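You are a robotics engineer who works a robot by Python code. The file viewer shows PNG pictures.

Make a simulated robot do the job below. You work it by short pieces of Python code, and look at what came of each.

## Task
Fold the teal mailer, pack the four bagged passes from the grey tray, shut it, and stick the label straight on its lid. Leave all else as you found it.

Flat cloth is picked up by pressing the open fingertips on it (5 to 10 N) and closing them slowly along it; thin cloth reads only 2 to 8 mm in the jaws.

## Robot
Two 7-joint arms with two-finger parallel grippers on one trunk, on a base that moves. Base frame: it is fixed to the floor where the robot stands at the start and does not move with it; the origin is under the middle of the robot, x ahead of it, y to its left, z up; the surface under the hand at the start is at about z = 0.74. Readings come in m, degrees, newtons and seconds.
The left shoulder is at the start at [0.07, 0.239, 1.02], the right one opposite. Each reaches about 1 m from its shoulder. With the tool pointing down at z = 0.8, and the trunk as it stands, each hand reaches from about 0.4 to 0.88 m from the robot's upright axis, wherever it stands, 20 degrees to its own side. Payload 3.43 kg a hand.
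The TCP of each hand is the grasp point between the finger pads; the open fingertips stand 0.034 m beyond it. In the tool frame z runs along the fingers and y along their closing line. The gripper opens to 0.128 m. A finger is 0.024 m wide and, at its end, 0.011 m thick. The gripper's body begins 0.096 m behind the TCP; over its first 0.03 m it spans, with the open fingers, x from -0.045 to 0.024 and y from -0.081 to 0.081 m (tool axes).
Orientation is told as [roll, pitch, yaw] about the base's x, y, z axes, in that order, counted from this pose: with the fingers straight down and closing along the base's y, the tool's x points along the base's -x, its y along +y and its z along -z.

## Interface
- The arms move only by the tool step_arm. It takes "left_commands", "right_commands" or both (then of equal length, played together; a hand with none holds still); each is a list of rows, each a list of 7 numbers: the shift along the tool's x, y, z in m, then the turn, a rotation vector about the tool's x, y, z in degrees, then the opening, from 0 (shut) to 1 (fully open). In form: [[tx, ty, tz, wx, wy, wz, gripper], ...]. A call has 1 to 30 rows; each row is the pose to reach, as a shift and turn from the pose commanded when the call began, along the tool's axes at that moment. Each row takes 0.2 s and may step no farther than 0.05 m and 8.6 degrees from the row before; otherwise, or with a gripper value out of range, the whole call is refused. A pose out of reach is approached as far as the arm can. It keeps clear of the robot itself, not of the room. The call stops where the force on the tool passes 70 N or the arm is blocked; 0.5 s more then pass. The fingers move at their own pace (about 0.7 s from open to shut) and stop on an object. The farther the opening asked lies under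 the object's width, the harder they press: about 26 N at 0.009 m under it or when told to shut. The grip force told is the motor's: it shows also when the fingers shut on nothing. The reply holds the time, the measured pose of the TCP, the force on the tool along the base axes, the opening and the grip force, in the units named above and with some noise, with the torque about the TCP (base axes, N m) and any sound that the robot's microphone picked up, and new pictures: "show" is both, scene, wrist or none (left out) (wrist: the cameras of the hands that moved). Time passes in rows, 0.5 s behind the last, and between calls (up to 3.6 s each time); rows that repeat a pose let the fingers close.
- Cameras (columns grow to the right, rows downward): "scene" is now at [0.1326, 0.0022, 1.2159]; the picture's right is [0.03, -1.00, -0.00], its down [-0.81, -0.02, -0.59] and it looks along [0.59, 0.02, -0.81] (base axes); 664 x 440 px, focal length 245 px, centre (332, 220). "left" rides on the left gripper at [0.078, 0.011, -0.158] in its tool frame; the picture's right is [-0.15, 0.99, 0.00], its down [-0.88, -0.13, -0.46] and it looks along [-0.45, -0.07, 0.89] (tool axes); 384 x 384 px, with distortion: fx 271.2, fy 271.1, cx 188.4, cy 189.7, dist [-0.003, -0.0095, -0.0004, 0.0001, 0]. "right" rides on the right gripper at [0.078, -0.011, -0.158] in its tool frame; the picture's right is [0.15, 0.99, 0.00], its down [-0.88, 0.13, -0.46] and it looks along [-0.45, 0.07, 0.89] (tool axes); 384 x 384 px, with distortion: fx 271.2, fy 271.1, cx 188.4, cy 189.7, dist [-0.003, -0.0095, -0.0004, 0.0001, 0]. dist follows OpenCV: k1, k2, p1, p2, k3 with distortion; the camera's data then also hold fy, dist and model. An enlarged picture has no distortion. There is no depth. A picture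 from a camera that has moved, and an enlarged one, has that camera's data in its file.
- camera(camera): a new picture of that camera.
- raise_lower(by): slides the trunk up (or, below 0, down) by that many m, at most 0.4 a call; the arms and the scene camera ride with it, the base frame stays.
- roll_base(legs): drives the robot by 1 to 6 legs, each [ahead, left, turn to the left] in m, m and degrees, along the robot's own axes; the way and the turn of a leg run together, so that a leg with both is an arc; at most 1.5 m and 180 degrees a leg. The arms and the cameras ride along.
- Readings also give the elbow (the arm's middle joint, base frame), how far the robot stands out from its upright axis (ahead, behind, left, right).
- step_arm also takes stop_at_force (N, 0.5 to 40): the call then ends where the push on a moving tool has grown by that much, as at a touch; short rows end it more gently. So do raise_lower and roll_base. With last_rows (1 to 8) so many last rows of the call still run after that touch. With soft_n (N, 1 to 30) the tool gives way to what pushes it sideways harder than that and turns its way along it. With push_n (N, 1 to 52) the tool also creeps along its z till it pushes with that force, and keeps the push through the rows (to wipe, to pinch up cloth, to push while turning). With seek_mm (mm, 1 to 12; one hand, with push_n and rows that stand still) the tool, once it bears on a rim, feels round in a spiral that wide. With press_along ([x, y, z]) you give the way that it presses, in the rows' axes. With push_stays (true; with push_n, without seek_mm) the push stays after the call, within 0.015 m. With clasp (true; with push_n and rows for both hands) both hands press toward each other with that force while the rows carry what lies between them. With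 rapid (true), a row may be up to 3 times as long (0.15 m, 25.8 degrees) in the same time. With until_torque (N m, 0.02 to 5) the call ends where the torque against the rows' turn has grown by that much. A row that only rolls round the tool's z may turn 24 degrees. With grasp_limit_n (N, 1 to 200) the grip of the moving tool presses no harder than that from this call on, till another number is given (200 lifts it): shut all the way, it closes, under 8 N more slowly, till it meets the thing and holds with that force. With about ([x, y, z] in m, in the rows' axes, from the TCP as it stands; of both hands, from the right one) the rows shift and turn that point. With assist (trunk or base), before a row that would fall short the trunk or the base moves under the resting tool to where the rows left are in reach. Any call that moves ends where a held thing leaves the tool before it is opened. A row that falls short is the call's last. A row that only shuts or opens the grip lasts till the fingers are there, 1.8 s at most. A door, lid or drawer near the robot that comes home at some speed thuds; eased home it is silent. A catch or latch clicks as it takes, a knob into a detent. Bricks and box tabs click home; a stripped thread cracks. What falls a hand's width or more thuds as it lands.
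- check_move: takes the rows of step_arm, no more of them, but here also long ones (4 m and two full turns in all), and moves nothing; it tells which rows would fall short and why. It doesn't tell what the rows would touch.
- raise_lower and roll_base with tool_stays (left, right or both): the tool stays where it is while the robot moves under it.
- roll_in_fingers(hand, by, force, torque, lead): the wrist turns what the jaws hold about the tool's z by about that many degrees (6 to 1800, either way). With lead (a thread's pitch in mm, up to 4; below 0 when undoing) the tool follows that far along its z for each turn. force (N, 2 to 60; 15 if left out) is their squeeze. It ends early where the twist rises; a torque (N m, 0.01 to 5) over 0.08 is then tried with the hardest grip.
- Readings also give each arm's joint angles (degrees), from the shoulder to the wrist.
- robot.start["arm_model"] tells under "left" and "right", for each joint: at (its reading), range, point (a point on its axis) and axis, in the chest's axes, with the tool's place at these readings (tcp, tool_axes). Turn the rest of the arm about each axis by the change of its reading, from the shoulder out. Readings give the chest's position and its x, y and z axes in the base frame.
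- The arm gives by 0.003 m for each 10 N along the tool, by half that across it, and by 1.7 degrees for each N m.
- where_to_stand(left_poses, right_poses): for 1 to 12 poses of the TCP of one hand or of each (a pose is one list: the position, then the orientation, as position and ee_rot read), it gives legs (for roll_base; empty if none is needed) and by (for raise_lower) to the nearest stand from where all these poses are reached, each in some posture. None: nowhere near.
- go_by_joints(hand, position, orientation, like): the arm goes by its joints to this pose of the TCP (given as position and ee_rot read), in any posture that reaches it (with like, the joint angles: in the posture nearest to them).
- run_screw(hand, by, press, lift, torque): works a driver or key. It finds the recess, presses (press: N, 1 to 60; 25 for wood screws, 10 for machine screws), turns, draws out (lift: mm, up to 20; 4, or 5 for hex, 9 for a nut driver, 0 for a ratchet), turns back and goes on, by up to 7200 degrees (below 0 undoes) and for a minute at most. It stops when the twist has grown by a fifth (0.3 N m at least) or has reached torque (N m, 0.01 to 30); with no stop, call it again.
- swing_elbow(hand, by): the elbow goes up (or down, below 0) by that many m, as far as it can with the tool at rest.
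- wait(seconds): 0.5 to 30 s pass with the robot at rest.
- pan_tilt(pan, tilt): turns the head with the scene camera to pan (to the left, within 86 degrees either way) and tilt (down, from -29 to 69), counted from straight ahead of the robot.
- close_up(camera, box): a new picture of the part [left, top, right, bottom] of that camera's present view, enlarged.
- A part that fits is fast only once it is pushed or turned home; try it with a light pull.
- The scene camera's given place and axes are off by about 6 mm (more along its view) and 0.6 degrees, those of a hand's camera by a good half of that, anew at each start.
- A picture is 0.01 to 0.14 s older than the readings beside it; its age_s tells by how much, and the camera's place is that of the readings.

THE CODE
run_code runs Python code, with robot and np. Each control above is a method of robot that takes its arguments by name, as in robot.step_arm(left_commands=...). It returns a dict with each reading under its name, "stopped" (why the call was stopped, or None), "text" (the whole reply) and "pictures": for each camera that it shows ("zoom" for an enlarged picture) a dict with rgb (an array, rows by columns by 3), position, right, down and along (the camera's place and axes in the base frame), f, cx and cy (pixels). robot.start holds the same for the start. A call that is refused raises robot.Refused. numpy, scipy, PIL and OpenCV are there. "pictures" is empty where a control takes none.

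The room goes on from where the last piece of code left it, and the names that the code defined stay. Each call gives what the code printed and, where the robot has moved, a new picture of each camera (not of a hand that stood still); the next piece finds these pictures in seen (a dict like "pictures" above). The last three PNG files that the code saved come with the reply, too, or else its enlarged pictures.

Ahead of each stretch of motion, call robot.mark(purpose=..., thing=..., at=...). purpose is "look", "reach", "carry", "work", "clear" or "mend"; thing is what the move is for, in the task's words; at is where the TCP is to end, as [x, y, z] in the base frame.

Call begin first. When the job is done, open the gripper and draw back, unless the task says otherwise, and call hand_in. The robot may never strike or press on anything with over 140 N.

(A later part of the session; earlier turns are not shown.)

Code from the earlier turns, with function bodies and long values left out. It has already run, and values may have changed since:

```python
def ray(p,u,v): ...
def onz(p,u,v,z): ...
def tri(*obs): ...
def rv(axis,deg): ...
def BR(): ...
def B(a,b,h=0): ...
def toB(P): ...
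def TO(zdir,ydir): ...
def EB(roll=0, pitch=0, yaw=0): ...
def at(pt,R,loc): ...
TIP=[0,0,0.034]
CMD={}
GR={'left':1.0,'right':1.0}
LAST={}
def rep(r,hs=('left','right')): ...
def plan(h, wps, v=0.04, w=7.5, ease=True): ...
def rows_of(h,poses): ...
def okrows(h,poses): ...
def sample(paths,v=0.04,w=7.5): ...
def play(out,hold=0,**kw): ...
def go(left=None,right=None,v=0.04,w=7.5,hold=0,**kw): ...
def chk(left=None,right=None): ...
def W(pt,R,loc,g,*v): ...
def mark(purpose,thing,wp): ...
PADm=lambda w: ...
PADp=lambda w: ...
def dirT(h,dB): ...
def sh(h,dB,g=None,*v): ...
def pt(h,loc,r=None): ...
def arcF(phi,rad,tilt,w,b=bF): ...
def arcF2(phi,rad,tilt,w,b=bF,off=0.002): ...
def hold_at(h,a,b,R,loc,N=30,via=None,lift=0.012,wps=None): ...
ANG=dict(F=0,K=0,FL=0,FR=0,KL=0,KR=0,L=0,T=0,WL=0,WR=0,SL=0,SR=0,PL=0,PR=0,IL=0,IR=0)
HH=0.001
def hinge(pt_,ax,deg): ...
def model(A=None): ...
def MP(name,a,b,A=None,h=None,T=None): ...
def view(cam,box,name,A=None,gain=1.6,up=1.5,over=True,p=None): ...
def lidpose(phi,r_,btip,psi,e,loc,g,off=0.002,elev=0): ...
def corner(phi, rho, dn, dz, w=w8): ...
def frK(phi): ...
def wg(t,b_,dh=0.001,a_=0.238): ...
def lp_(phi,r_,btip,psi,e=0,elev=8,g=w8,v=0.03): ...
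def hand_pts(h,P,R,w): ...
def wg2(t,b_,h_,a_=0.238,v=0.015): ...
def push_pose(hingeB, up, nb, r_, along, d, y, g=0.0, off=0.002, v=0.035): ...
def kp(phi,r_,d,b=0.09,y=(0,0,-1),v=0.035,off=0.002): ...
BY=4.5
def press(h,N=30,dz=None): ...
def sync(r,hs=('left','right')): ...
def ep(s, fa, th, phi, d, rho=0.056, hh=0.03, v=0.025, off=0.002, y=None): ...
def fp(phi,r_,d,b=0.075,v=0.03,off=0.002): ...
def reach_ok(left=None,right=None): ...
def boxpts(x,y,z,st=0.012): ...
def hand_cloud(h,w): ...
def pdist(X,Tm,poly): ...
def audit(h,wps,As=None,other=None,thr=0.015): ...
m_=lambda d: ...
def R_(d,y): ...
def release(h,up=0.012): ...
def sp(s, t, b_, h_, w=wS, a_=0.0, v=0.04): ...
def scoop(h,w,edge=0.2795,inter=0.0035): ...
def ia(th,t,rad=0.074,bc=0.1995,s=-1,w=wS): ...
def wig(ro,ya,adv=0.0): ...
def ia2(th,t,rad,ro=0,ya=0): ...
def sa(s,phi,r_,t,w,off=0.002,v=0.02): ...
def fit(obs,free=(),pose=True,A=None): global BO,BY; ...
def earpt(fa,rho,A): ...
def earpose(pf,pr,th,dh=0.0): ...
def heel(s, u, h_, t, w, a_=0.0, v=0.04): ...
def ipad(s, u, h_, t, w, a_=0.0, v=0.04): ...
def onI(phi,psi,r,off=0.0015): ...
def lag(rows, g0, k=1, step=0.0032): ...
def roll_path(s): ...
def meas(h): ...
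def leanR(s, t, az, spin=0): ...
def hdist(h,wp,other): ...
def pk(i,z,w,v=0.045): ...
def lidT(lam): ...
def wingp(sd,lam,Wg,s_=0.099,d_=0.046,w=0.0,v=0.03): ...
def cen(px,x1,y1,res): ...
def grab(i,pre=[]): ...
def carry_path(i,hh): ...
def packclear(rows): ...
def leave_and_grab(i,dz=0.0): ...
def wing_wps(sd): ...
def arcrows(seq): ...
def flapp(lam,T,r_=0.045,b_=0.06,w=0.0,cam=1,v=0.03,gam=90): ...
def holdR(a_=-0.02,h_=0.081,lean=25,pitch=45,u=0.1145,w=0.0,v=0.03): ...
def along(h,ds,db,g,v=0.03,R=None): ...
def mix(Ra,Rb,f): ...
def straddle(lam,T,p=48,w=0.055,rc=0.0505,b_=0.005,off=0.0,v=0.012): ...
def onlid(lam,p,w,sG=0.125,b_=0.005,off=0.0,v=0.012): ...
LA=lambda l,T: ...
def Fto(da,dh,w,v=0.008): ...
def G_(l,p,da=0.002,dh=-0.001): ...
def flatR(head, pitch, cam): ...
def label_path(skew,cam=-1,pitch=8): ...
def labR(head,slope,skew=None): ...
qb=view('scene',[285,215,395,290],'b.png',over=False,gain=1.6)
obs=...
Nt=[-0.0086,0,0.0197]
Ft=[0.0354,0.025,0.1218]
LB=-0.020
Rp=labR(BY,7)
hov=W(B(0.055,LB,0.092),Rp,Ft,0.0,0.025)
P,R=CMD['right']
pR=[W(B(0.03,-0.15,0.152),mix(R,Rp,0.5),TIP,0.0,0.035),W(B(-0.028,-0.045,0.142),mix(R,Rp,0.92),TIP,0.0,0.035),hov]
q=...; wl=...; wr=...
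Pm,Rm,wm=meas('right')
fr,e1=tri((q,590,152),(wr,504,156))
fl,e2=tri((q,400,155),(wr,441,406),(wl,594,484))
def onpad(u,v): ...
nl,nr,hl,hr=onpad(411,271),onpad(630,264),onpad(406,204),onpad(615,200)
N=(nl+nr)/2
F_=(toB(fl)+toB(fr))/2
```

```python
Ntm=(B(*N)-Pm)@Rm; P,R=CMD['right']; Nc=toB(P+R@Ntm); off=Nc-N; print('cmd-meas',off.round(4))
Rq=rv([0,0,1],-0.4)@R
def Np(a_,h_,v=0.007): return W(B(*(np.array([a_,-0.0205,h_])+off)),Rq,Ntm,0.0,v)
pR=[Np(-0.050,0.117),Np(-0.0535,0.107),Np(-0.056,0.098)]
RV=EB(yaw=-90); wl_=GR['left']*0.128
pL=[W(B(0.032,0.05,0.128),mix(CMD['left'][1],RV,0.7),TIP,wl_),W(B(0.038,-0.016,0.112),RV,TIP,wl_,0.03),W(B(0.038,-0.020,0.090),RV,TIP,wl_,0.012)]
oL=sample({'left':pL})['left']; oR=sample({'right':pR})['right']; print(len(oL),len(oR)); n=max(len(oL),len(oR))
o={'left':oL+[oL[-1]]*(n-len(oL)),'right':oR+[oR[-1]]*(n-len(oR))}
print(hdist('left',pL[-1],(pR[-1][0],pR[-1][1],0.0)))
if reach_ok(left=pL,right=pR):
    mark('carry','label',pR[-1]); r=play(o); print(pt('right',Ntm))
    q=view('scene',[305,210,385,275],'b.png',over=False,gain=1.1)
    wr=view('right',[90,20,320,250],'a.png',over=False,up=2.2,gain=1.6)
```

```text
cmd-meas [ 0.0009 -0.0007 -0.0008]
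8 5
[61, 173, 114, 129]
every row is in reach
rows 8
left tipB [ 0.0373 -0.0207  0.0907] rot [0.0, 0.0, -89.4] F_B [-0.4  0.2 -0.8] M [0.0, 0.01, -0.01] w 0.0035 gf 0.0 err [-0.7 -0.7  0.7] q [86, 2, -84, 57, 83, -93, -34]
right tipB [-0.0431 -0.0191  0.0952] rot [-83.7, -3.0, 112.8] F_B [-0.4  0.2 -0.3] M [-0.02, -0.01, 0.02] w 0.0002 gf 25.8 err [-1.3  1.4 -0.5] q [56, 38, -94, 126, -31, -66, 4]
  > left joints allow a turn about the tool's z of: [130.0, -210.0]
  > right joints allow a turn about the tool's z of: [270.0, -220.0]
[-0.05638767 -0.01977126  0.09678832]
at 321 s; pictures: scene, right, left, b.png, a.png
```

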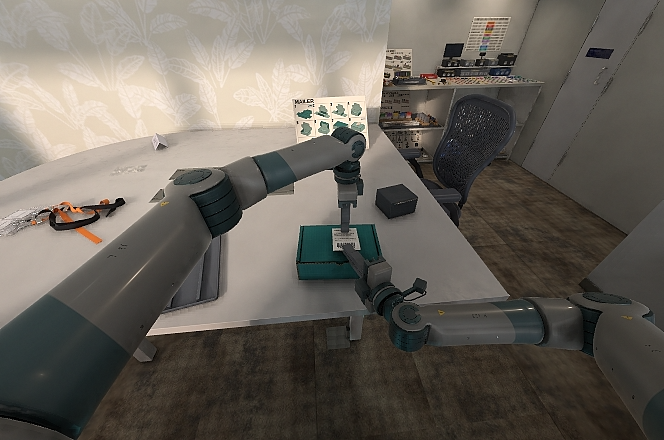

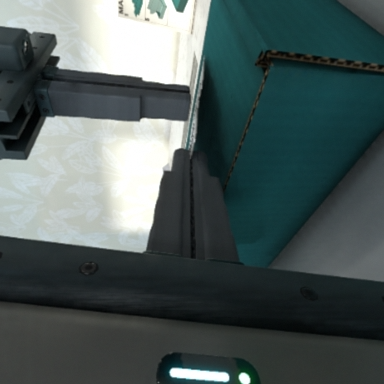

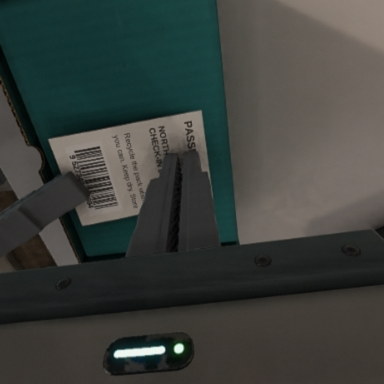

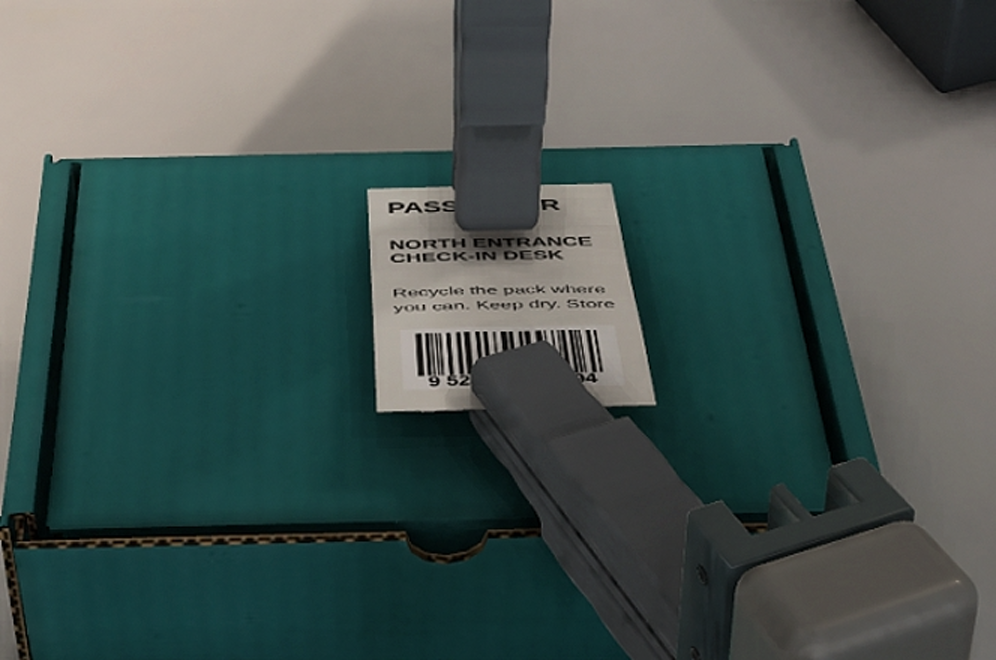

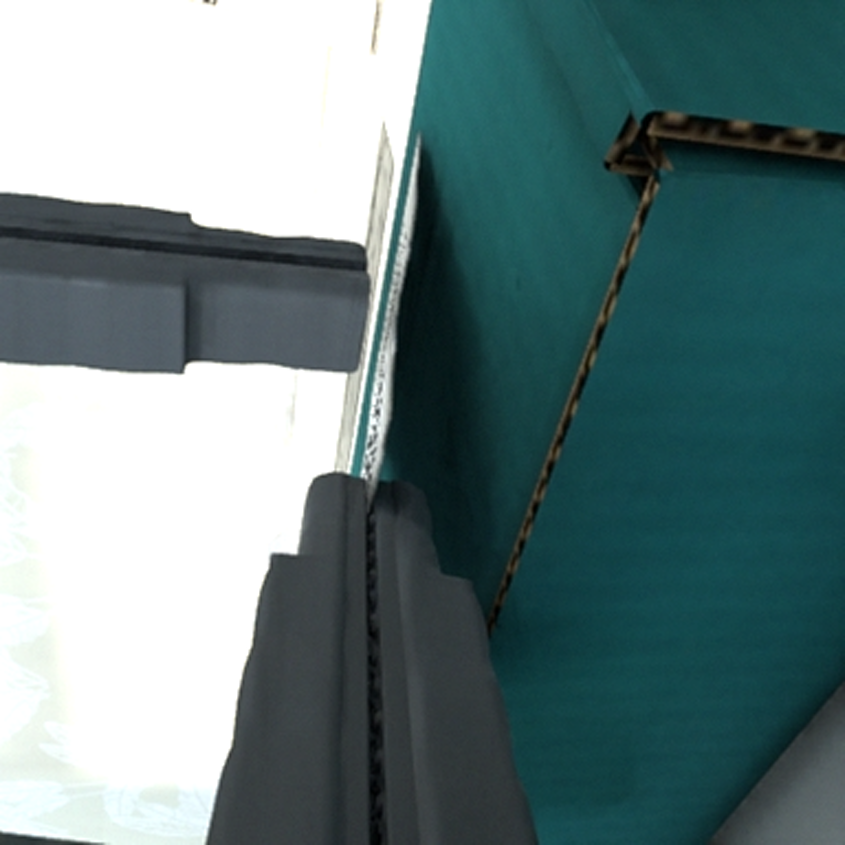

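```python
wp=sh('left',[0,0,-0.011],None,0.005); mark('work','label',wp)
r=go(left=[wp],hold=3,push_n=12,push_stays=True); rep(r,('right',))
q=view('scene',[305,210,385,275],'c.png',over=False,gain=1.1)
if 8<r['left_wrist_force'][2]<18:
    P,R=CMD['right']; up=np.array([0,0,0.002]); back=-R[:,2]
    rows=[(P+up,R,0.0),(P+up,R,0.006/0.128),(P+up,R,0.006/0.128)]+[(P+up+BR()@np.array([-d,0,0.12*d]),R,0.006/0.128) for d in(0.008,0.02,0.035)]
    mark('clear','label',rows[-1]); r=play({'right':rows}); rep(r,('left',))
    q=view('scene',[305,210,385,275],'b.png',over=False,gain=1.1)
    wr=view('right',[90,20,320,250],'a.png',over=False,up=2.2,gain=1.6)
```

```text
rows 6
left tipB [ 0.0367 -0.0214  0.0815] rot [0.3, 0.0, -89.3] F_B [-0.4  0.2 14.1] M [0.08, -0.13, 0.0] w 0.0035 gf 0.0 err [-1.4 -1.4  2.5] q [86, 1, -84, 57, 82, -92, -35]
  > left joints allow a turn about the tool's z of: [130.0, -210.0]
right tipB [-0.043  -0.0188  0.0948] rot [-83.6, -2.7, 112.7] F_B [ 1.7  0.5 -0.5] M [-0.16, 0.05, -0.06] w 0.0002 gf 26.2 err [-1.2  1.7 -0.8] q [56, 38, -94, 126, -31, -66, 4]
  > left joints allow a turn about the tool's z of: [130.0, -210.0]
rows 6
right tipB [-0.0782 -0.0196  0.1027] rot [-83.6, -2.8, 112.7] F_B [-0.3  0.4 -0.3] M [0.0, -0.04, 0.02] w 0.0067 gf 0.1 err [-1.4  0.9  0.9] q [55, 38, -95, 132, -32, -72, 2]
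  > right joints allow a turn about the tool's z of: [270.0, -210.0]
left tipB [ 0.0366 -0.0215  0.0815] rot [0.4, 0.0, -89.3] F_B [-0.3  0.8 12. ] M [0.04, -0.11, 0.01] w 0.0033 gf 0.5 err [-0.3 -0.   5.2] q [86, 2, -84, 57, 82, -93, -34]
  > right joints allow a turn about the tool's z of: [270.0, -210.0]
at 325 s; pictures: scene, right, left, c.png, b.png, a.png
```

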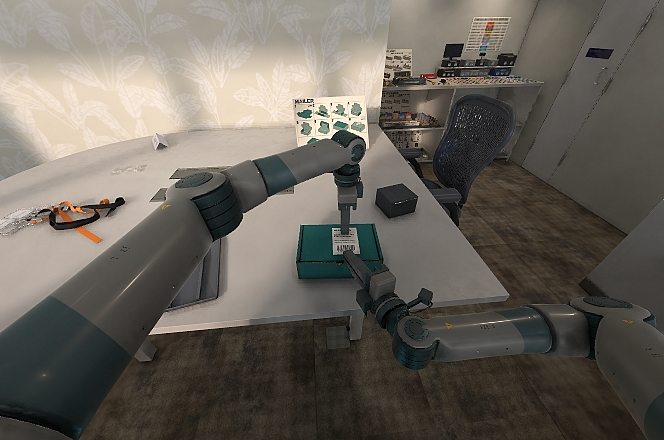

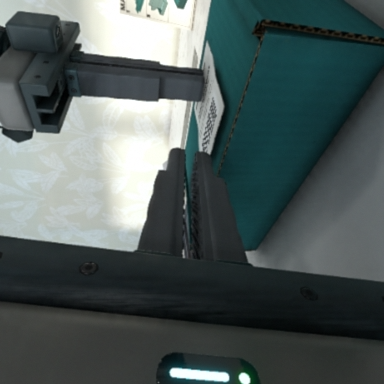

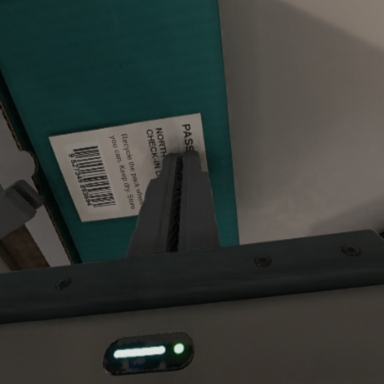

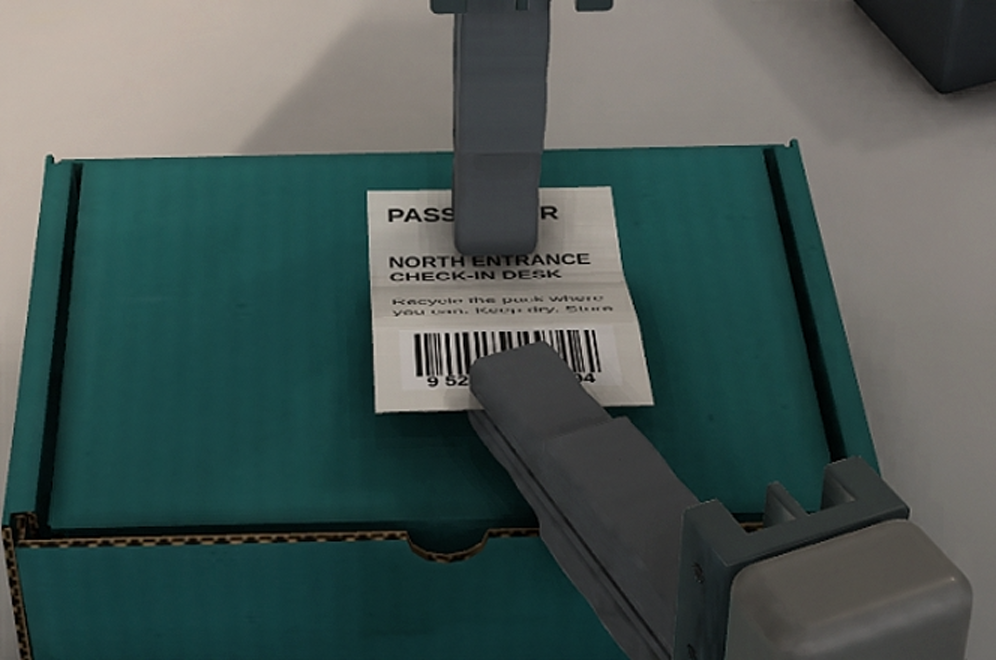

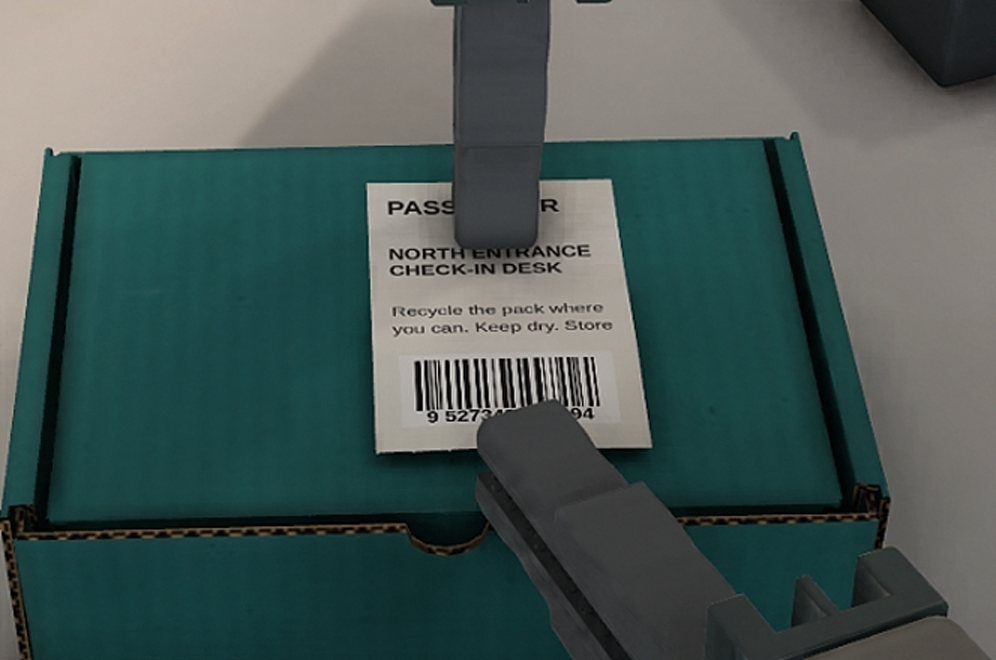

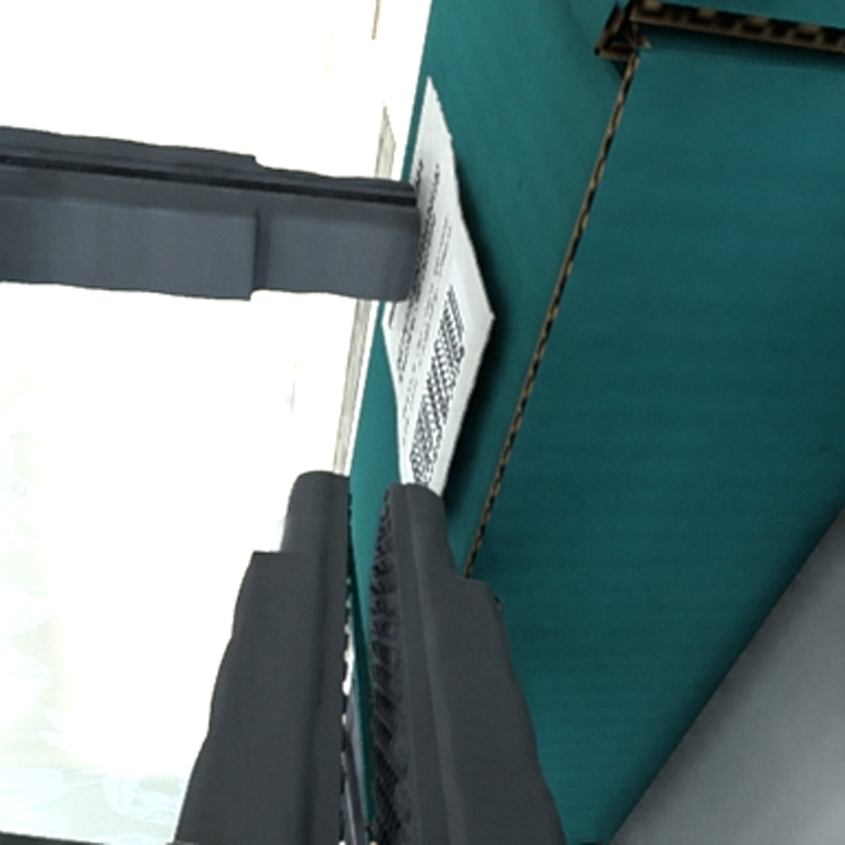

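```python
sync(LAST,('left',)); P,R=CMD['left']; t0=toB(P+R@TIP); print(t0)
R2=BR()@rv([0,1,0],-1.2)@BR().T@R; gl=GR['left']
def dabp(a_,dh): return (*W(B(a_,t0[1]+0.001,t0[2]-0.027*(t0[0]-a_)-0.0005+dh),R2,TIP,None)[:2],gl)
rowsL=[]; ap=t0[0]
for a_ in(0.016,-0.004,-0.024,-0.044):
    rowsL+=[dabp(ap,0.009),dabp((ap*0.7+a_*0.3),0.014),dabp(a_,0.012),dabp(a_,0.004),dabp(a_,0),dabp(a_,0),dabp(a_,0)]; ap=a_
Rr=CMD['right'][1]
pR=[W(B(-0.095,-0.06,0.115),Rr,TIP,0.012),W(B(-0.10,-0.24,0.17),labR(BY,15),TIP,0.08,0.03)]
oR=lag(sample({'right':pR})['right'],GR['right'],k=0); print(len(rowsL),len(oR))
if reach_ok(right=pR):
    o={'left':rowsL,'right':oR+[oR[-1]]*(len(rowsL)-len(oR))}
    mark('work','label',rowsL[-1]); r=play(o)
    q=view('scene',[305,210,385,275],'b.png',over=False,gain=1.1)
    wl=view('left',[100,60,340,300],'c.png',over=False,up=2,gain=1.8)
```

```text
[ 0.03659809 -0.02187063  0.07706026]
28 8
every row is in reach
rows 28
left tipB [-0.0419 -0.0192  0.0781] rot [1.6, 0.0, -89.3] F_B [ 0.9  1.  14.9] M [0.06, -0.11, -0.03] w 0.0032 gf 0.5 err [2.  1.6 3.7] q [83, 9, -83, 81, 81, -94, -18]
right tipB [-0.101  -0.2405  0.1717] rot [-76.5, -6.0, 112.5] F_B [-0.1  0.7  0.1] M [0.01, 0.01, 0.03] w 0.0802 gf 0.2 err [-1.  -0.4  1.5] q [65, 78, -91, 140, -17, -40, 9]
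  > left joints allow a turn about the tool's z of: [150.0, -190.0]
  > right joints allow a turn about the tool's z of: [290.0, -200.0]
at 330 s; pictures: scene, right, left, b.png, c.png
```

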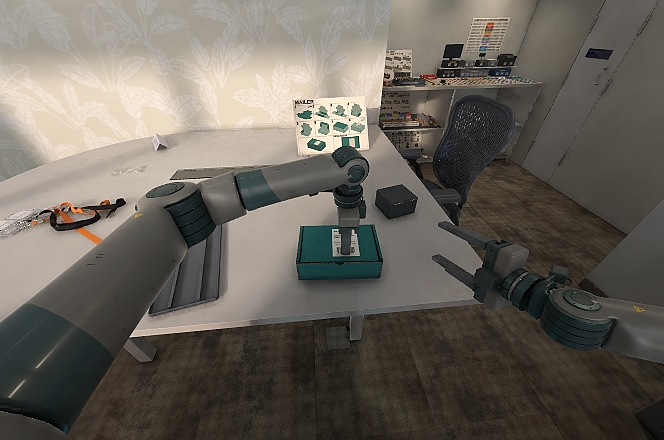

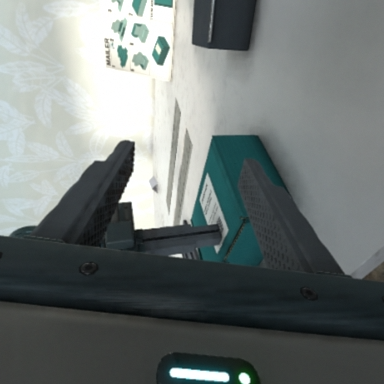

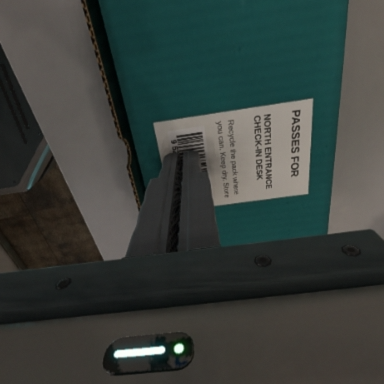

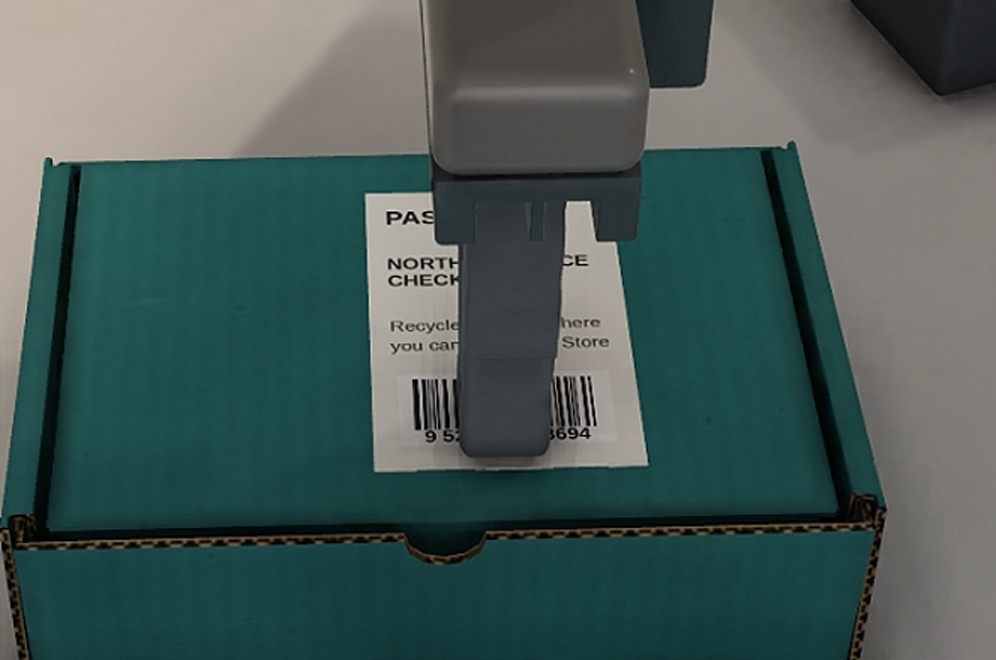

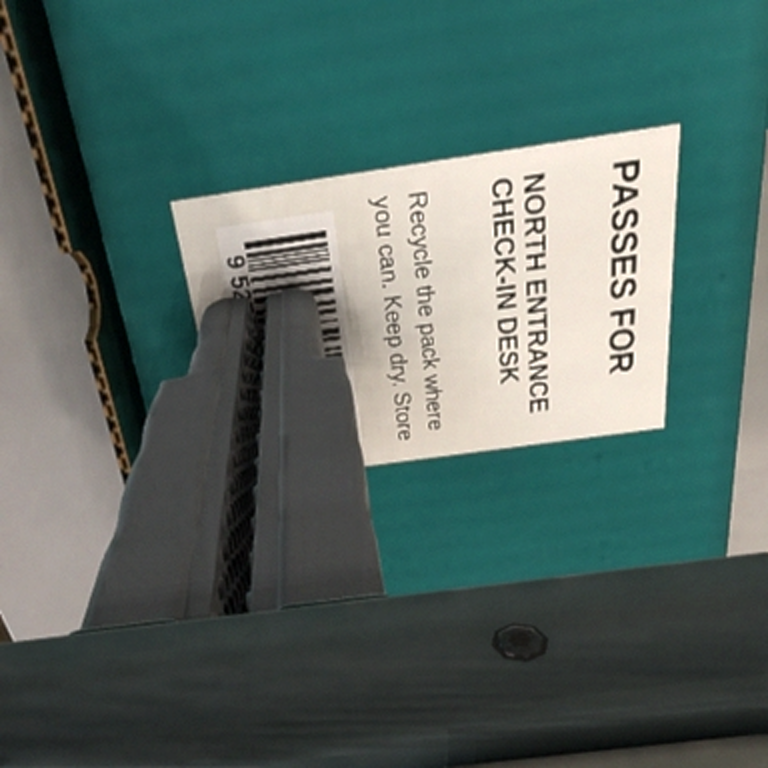

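```python
def labpose(q,pts):
    X={k:toB(onz(q,*v,0.8195)) for k,v in pts.items()}; return X
before=view('scene',[290,215,390,285],'c.png',over=False,gain=1.1)
P,R=CMD['left']; gl=GR['left']; d=lambda db,dh: P+BR()@np.array([0,db,dh])
rows=[(d(0,0.0028),R,gl)]*2+[(d(0.0025,0.0028),R,gl),(d(0.005,0.0028),R,gl),(d(0.005,0.0028),R,gl)]
mark('work','label',rows[-1]); r=play({'left':rows})
pL=[sh('left',[0,0,0.02],gl*0.128,0.012),W(B(-0.05,0.06,0.15),R,TIP,0.04),W(B(-0.07,0.22,0.19),EB(roll=-12,yaw=-80),TIP,0.08)]
if reach_ok(left=pL):
    o=sample({'left':pL}); o['left']=lag(o['left'],gl,k=0)
    mark('clear','label',pL[-1]); r=play(o)
after=view('scene',[290,215,390,285],'b.png',over=False,gain=1.1)
```

```text
rows 5
left tipB [-0.0421 -0.0165  0.0778] rot [1.5, -0.1, -89.2] F_B [ 0.5 -3.1  5.4] M [-0.05, -0.07, -0.03] w 0.0034 gf 0.4 err [ 1.9 -0.6  0.6] q [83, 9, -83, 81, 81, -94, -18]
  > left joints allow a turn about the tool's z of: [150.0, -190.0]
every row is in reach
rows 9
left tipB [-0.0682  0.2197  0.1889] rot [-2.1, -11.7, -79.1] F_B [-0.2 -0.5  0.2] M [-0.01, -0.01, -0.02] w 0.0804 gf 0.1 err [ 1.9 -0.4 -1.1] q [87, 43, -71, 100, 97, -96, -22]
  > left joints allow a turn about the tool's z of: [150.0, -190.0]
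at 334 s; pictures: scene, left, c.png, b.png
```

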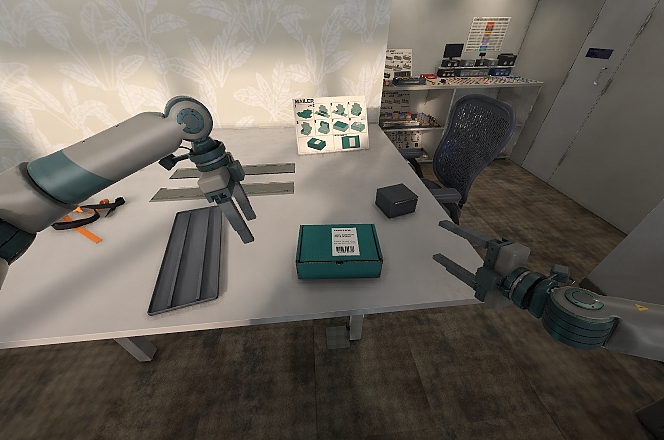

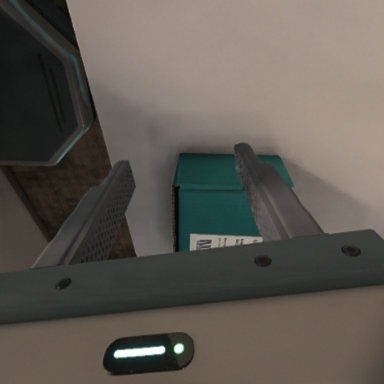

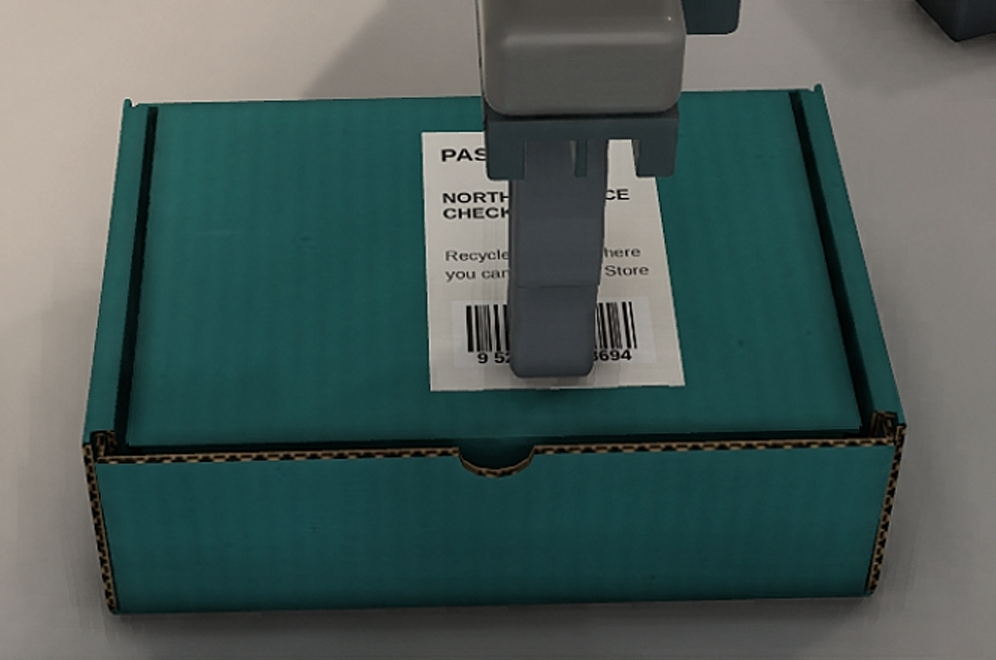

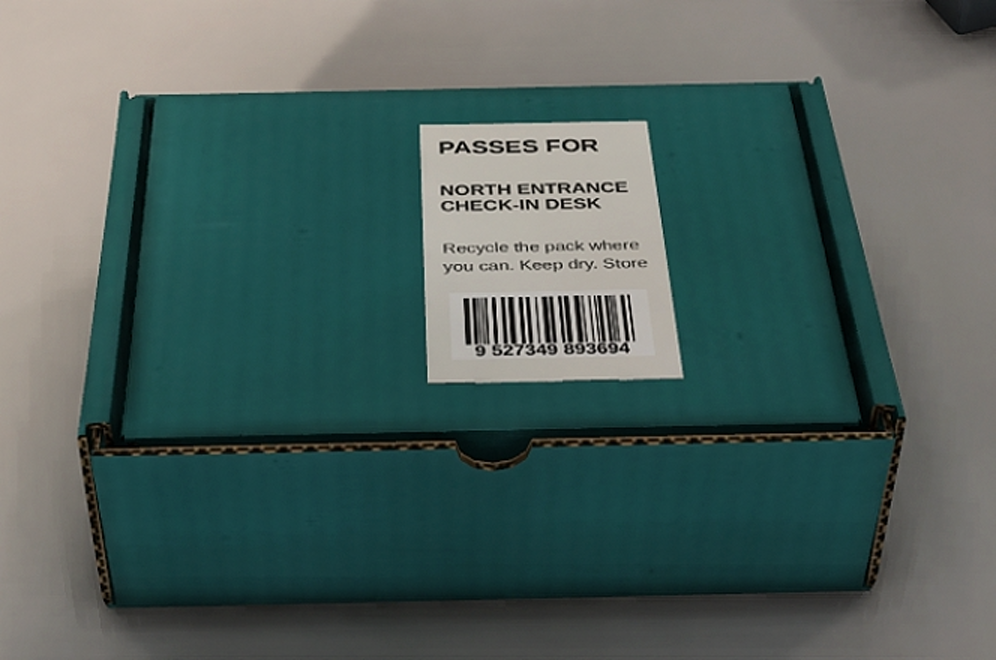

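```python
X={k:onz(after,*v,0.8195) for k,v in dict(fl=(420,124),fr=(647,120),nl=(428,382),nr=(683,378),bl=(124,95),br=(818,80),cl=(82,437),cr=(900,419)).items()}
hd=lambda a,b: np.degrees(np.arctan2(*(b-a)[[1,0]]))
lab=np.mean([hd(X['nl'],X['fl']),hd(X['nr'],X['fr'])]); box=np.mean([hd(X['cl'],X['bl']),hd(X['cr'],X['br'])])
print('label',lab.round(2),'box',box.round(2),'centre offset',(np.mean([X[k] for k in('fl','fr','nl','nr')],0)-np.mean([X[k] for k in('bl','br','cl','cr')],0)).round(4))
_=view('right',[150,120,310,280],'a.png',over=False,up=2.2,gain=1.8)
_=view('scene',[20,70,520,340],'b.png',over=False,up=1.8,gain=1.1)
```

```text
label 0.4 box 0.59 centre offset [-0.0001 -0.0198  0.    ]
at 334 s; pictures: a.png, b.png
```

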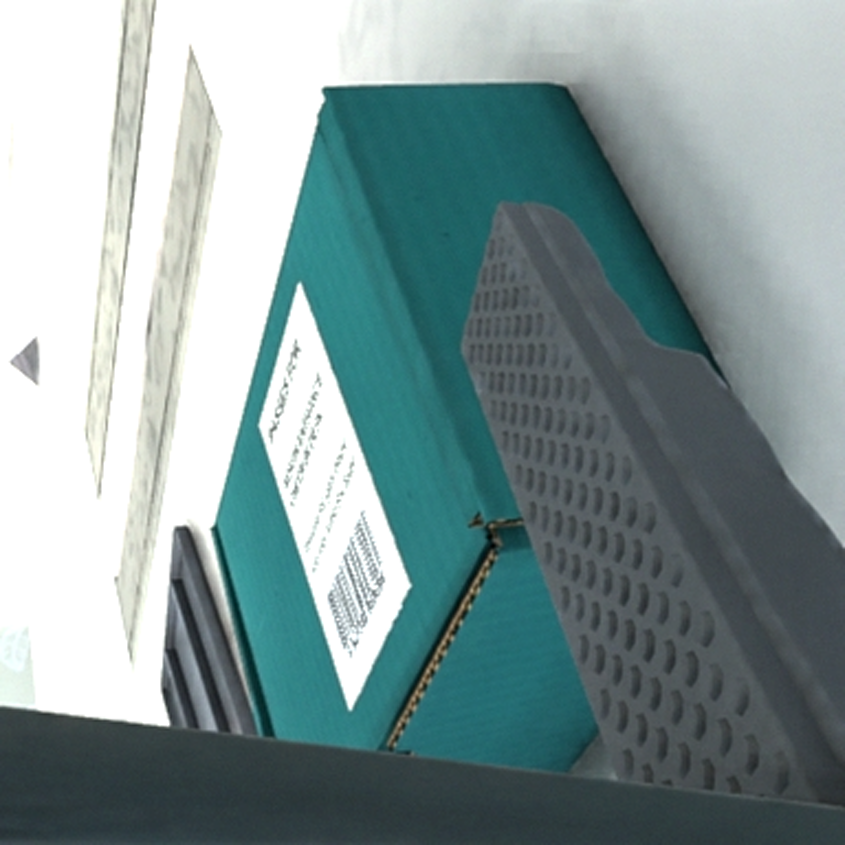

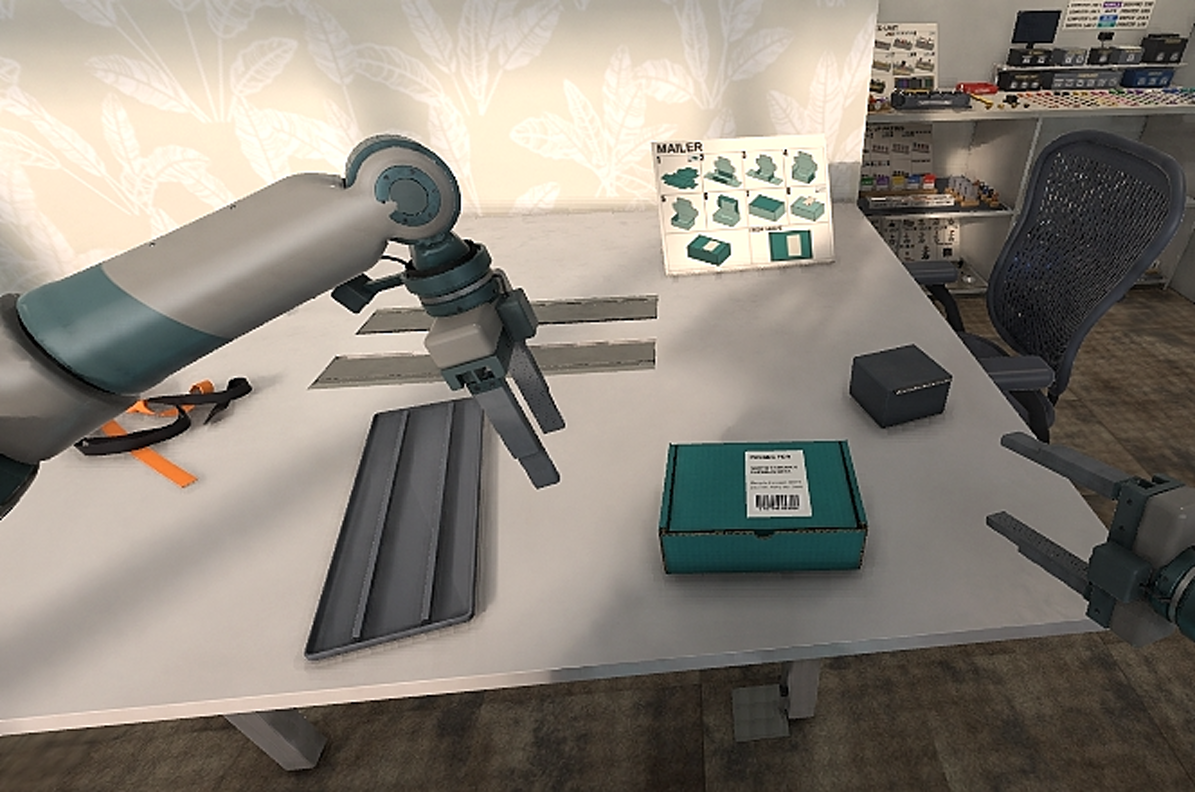

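Request:
hand_in()

```text
Handed in.
```

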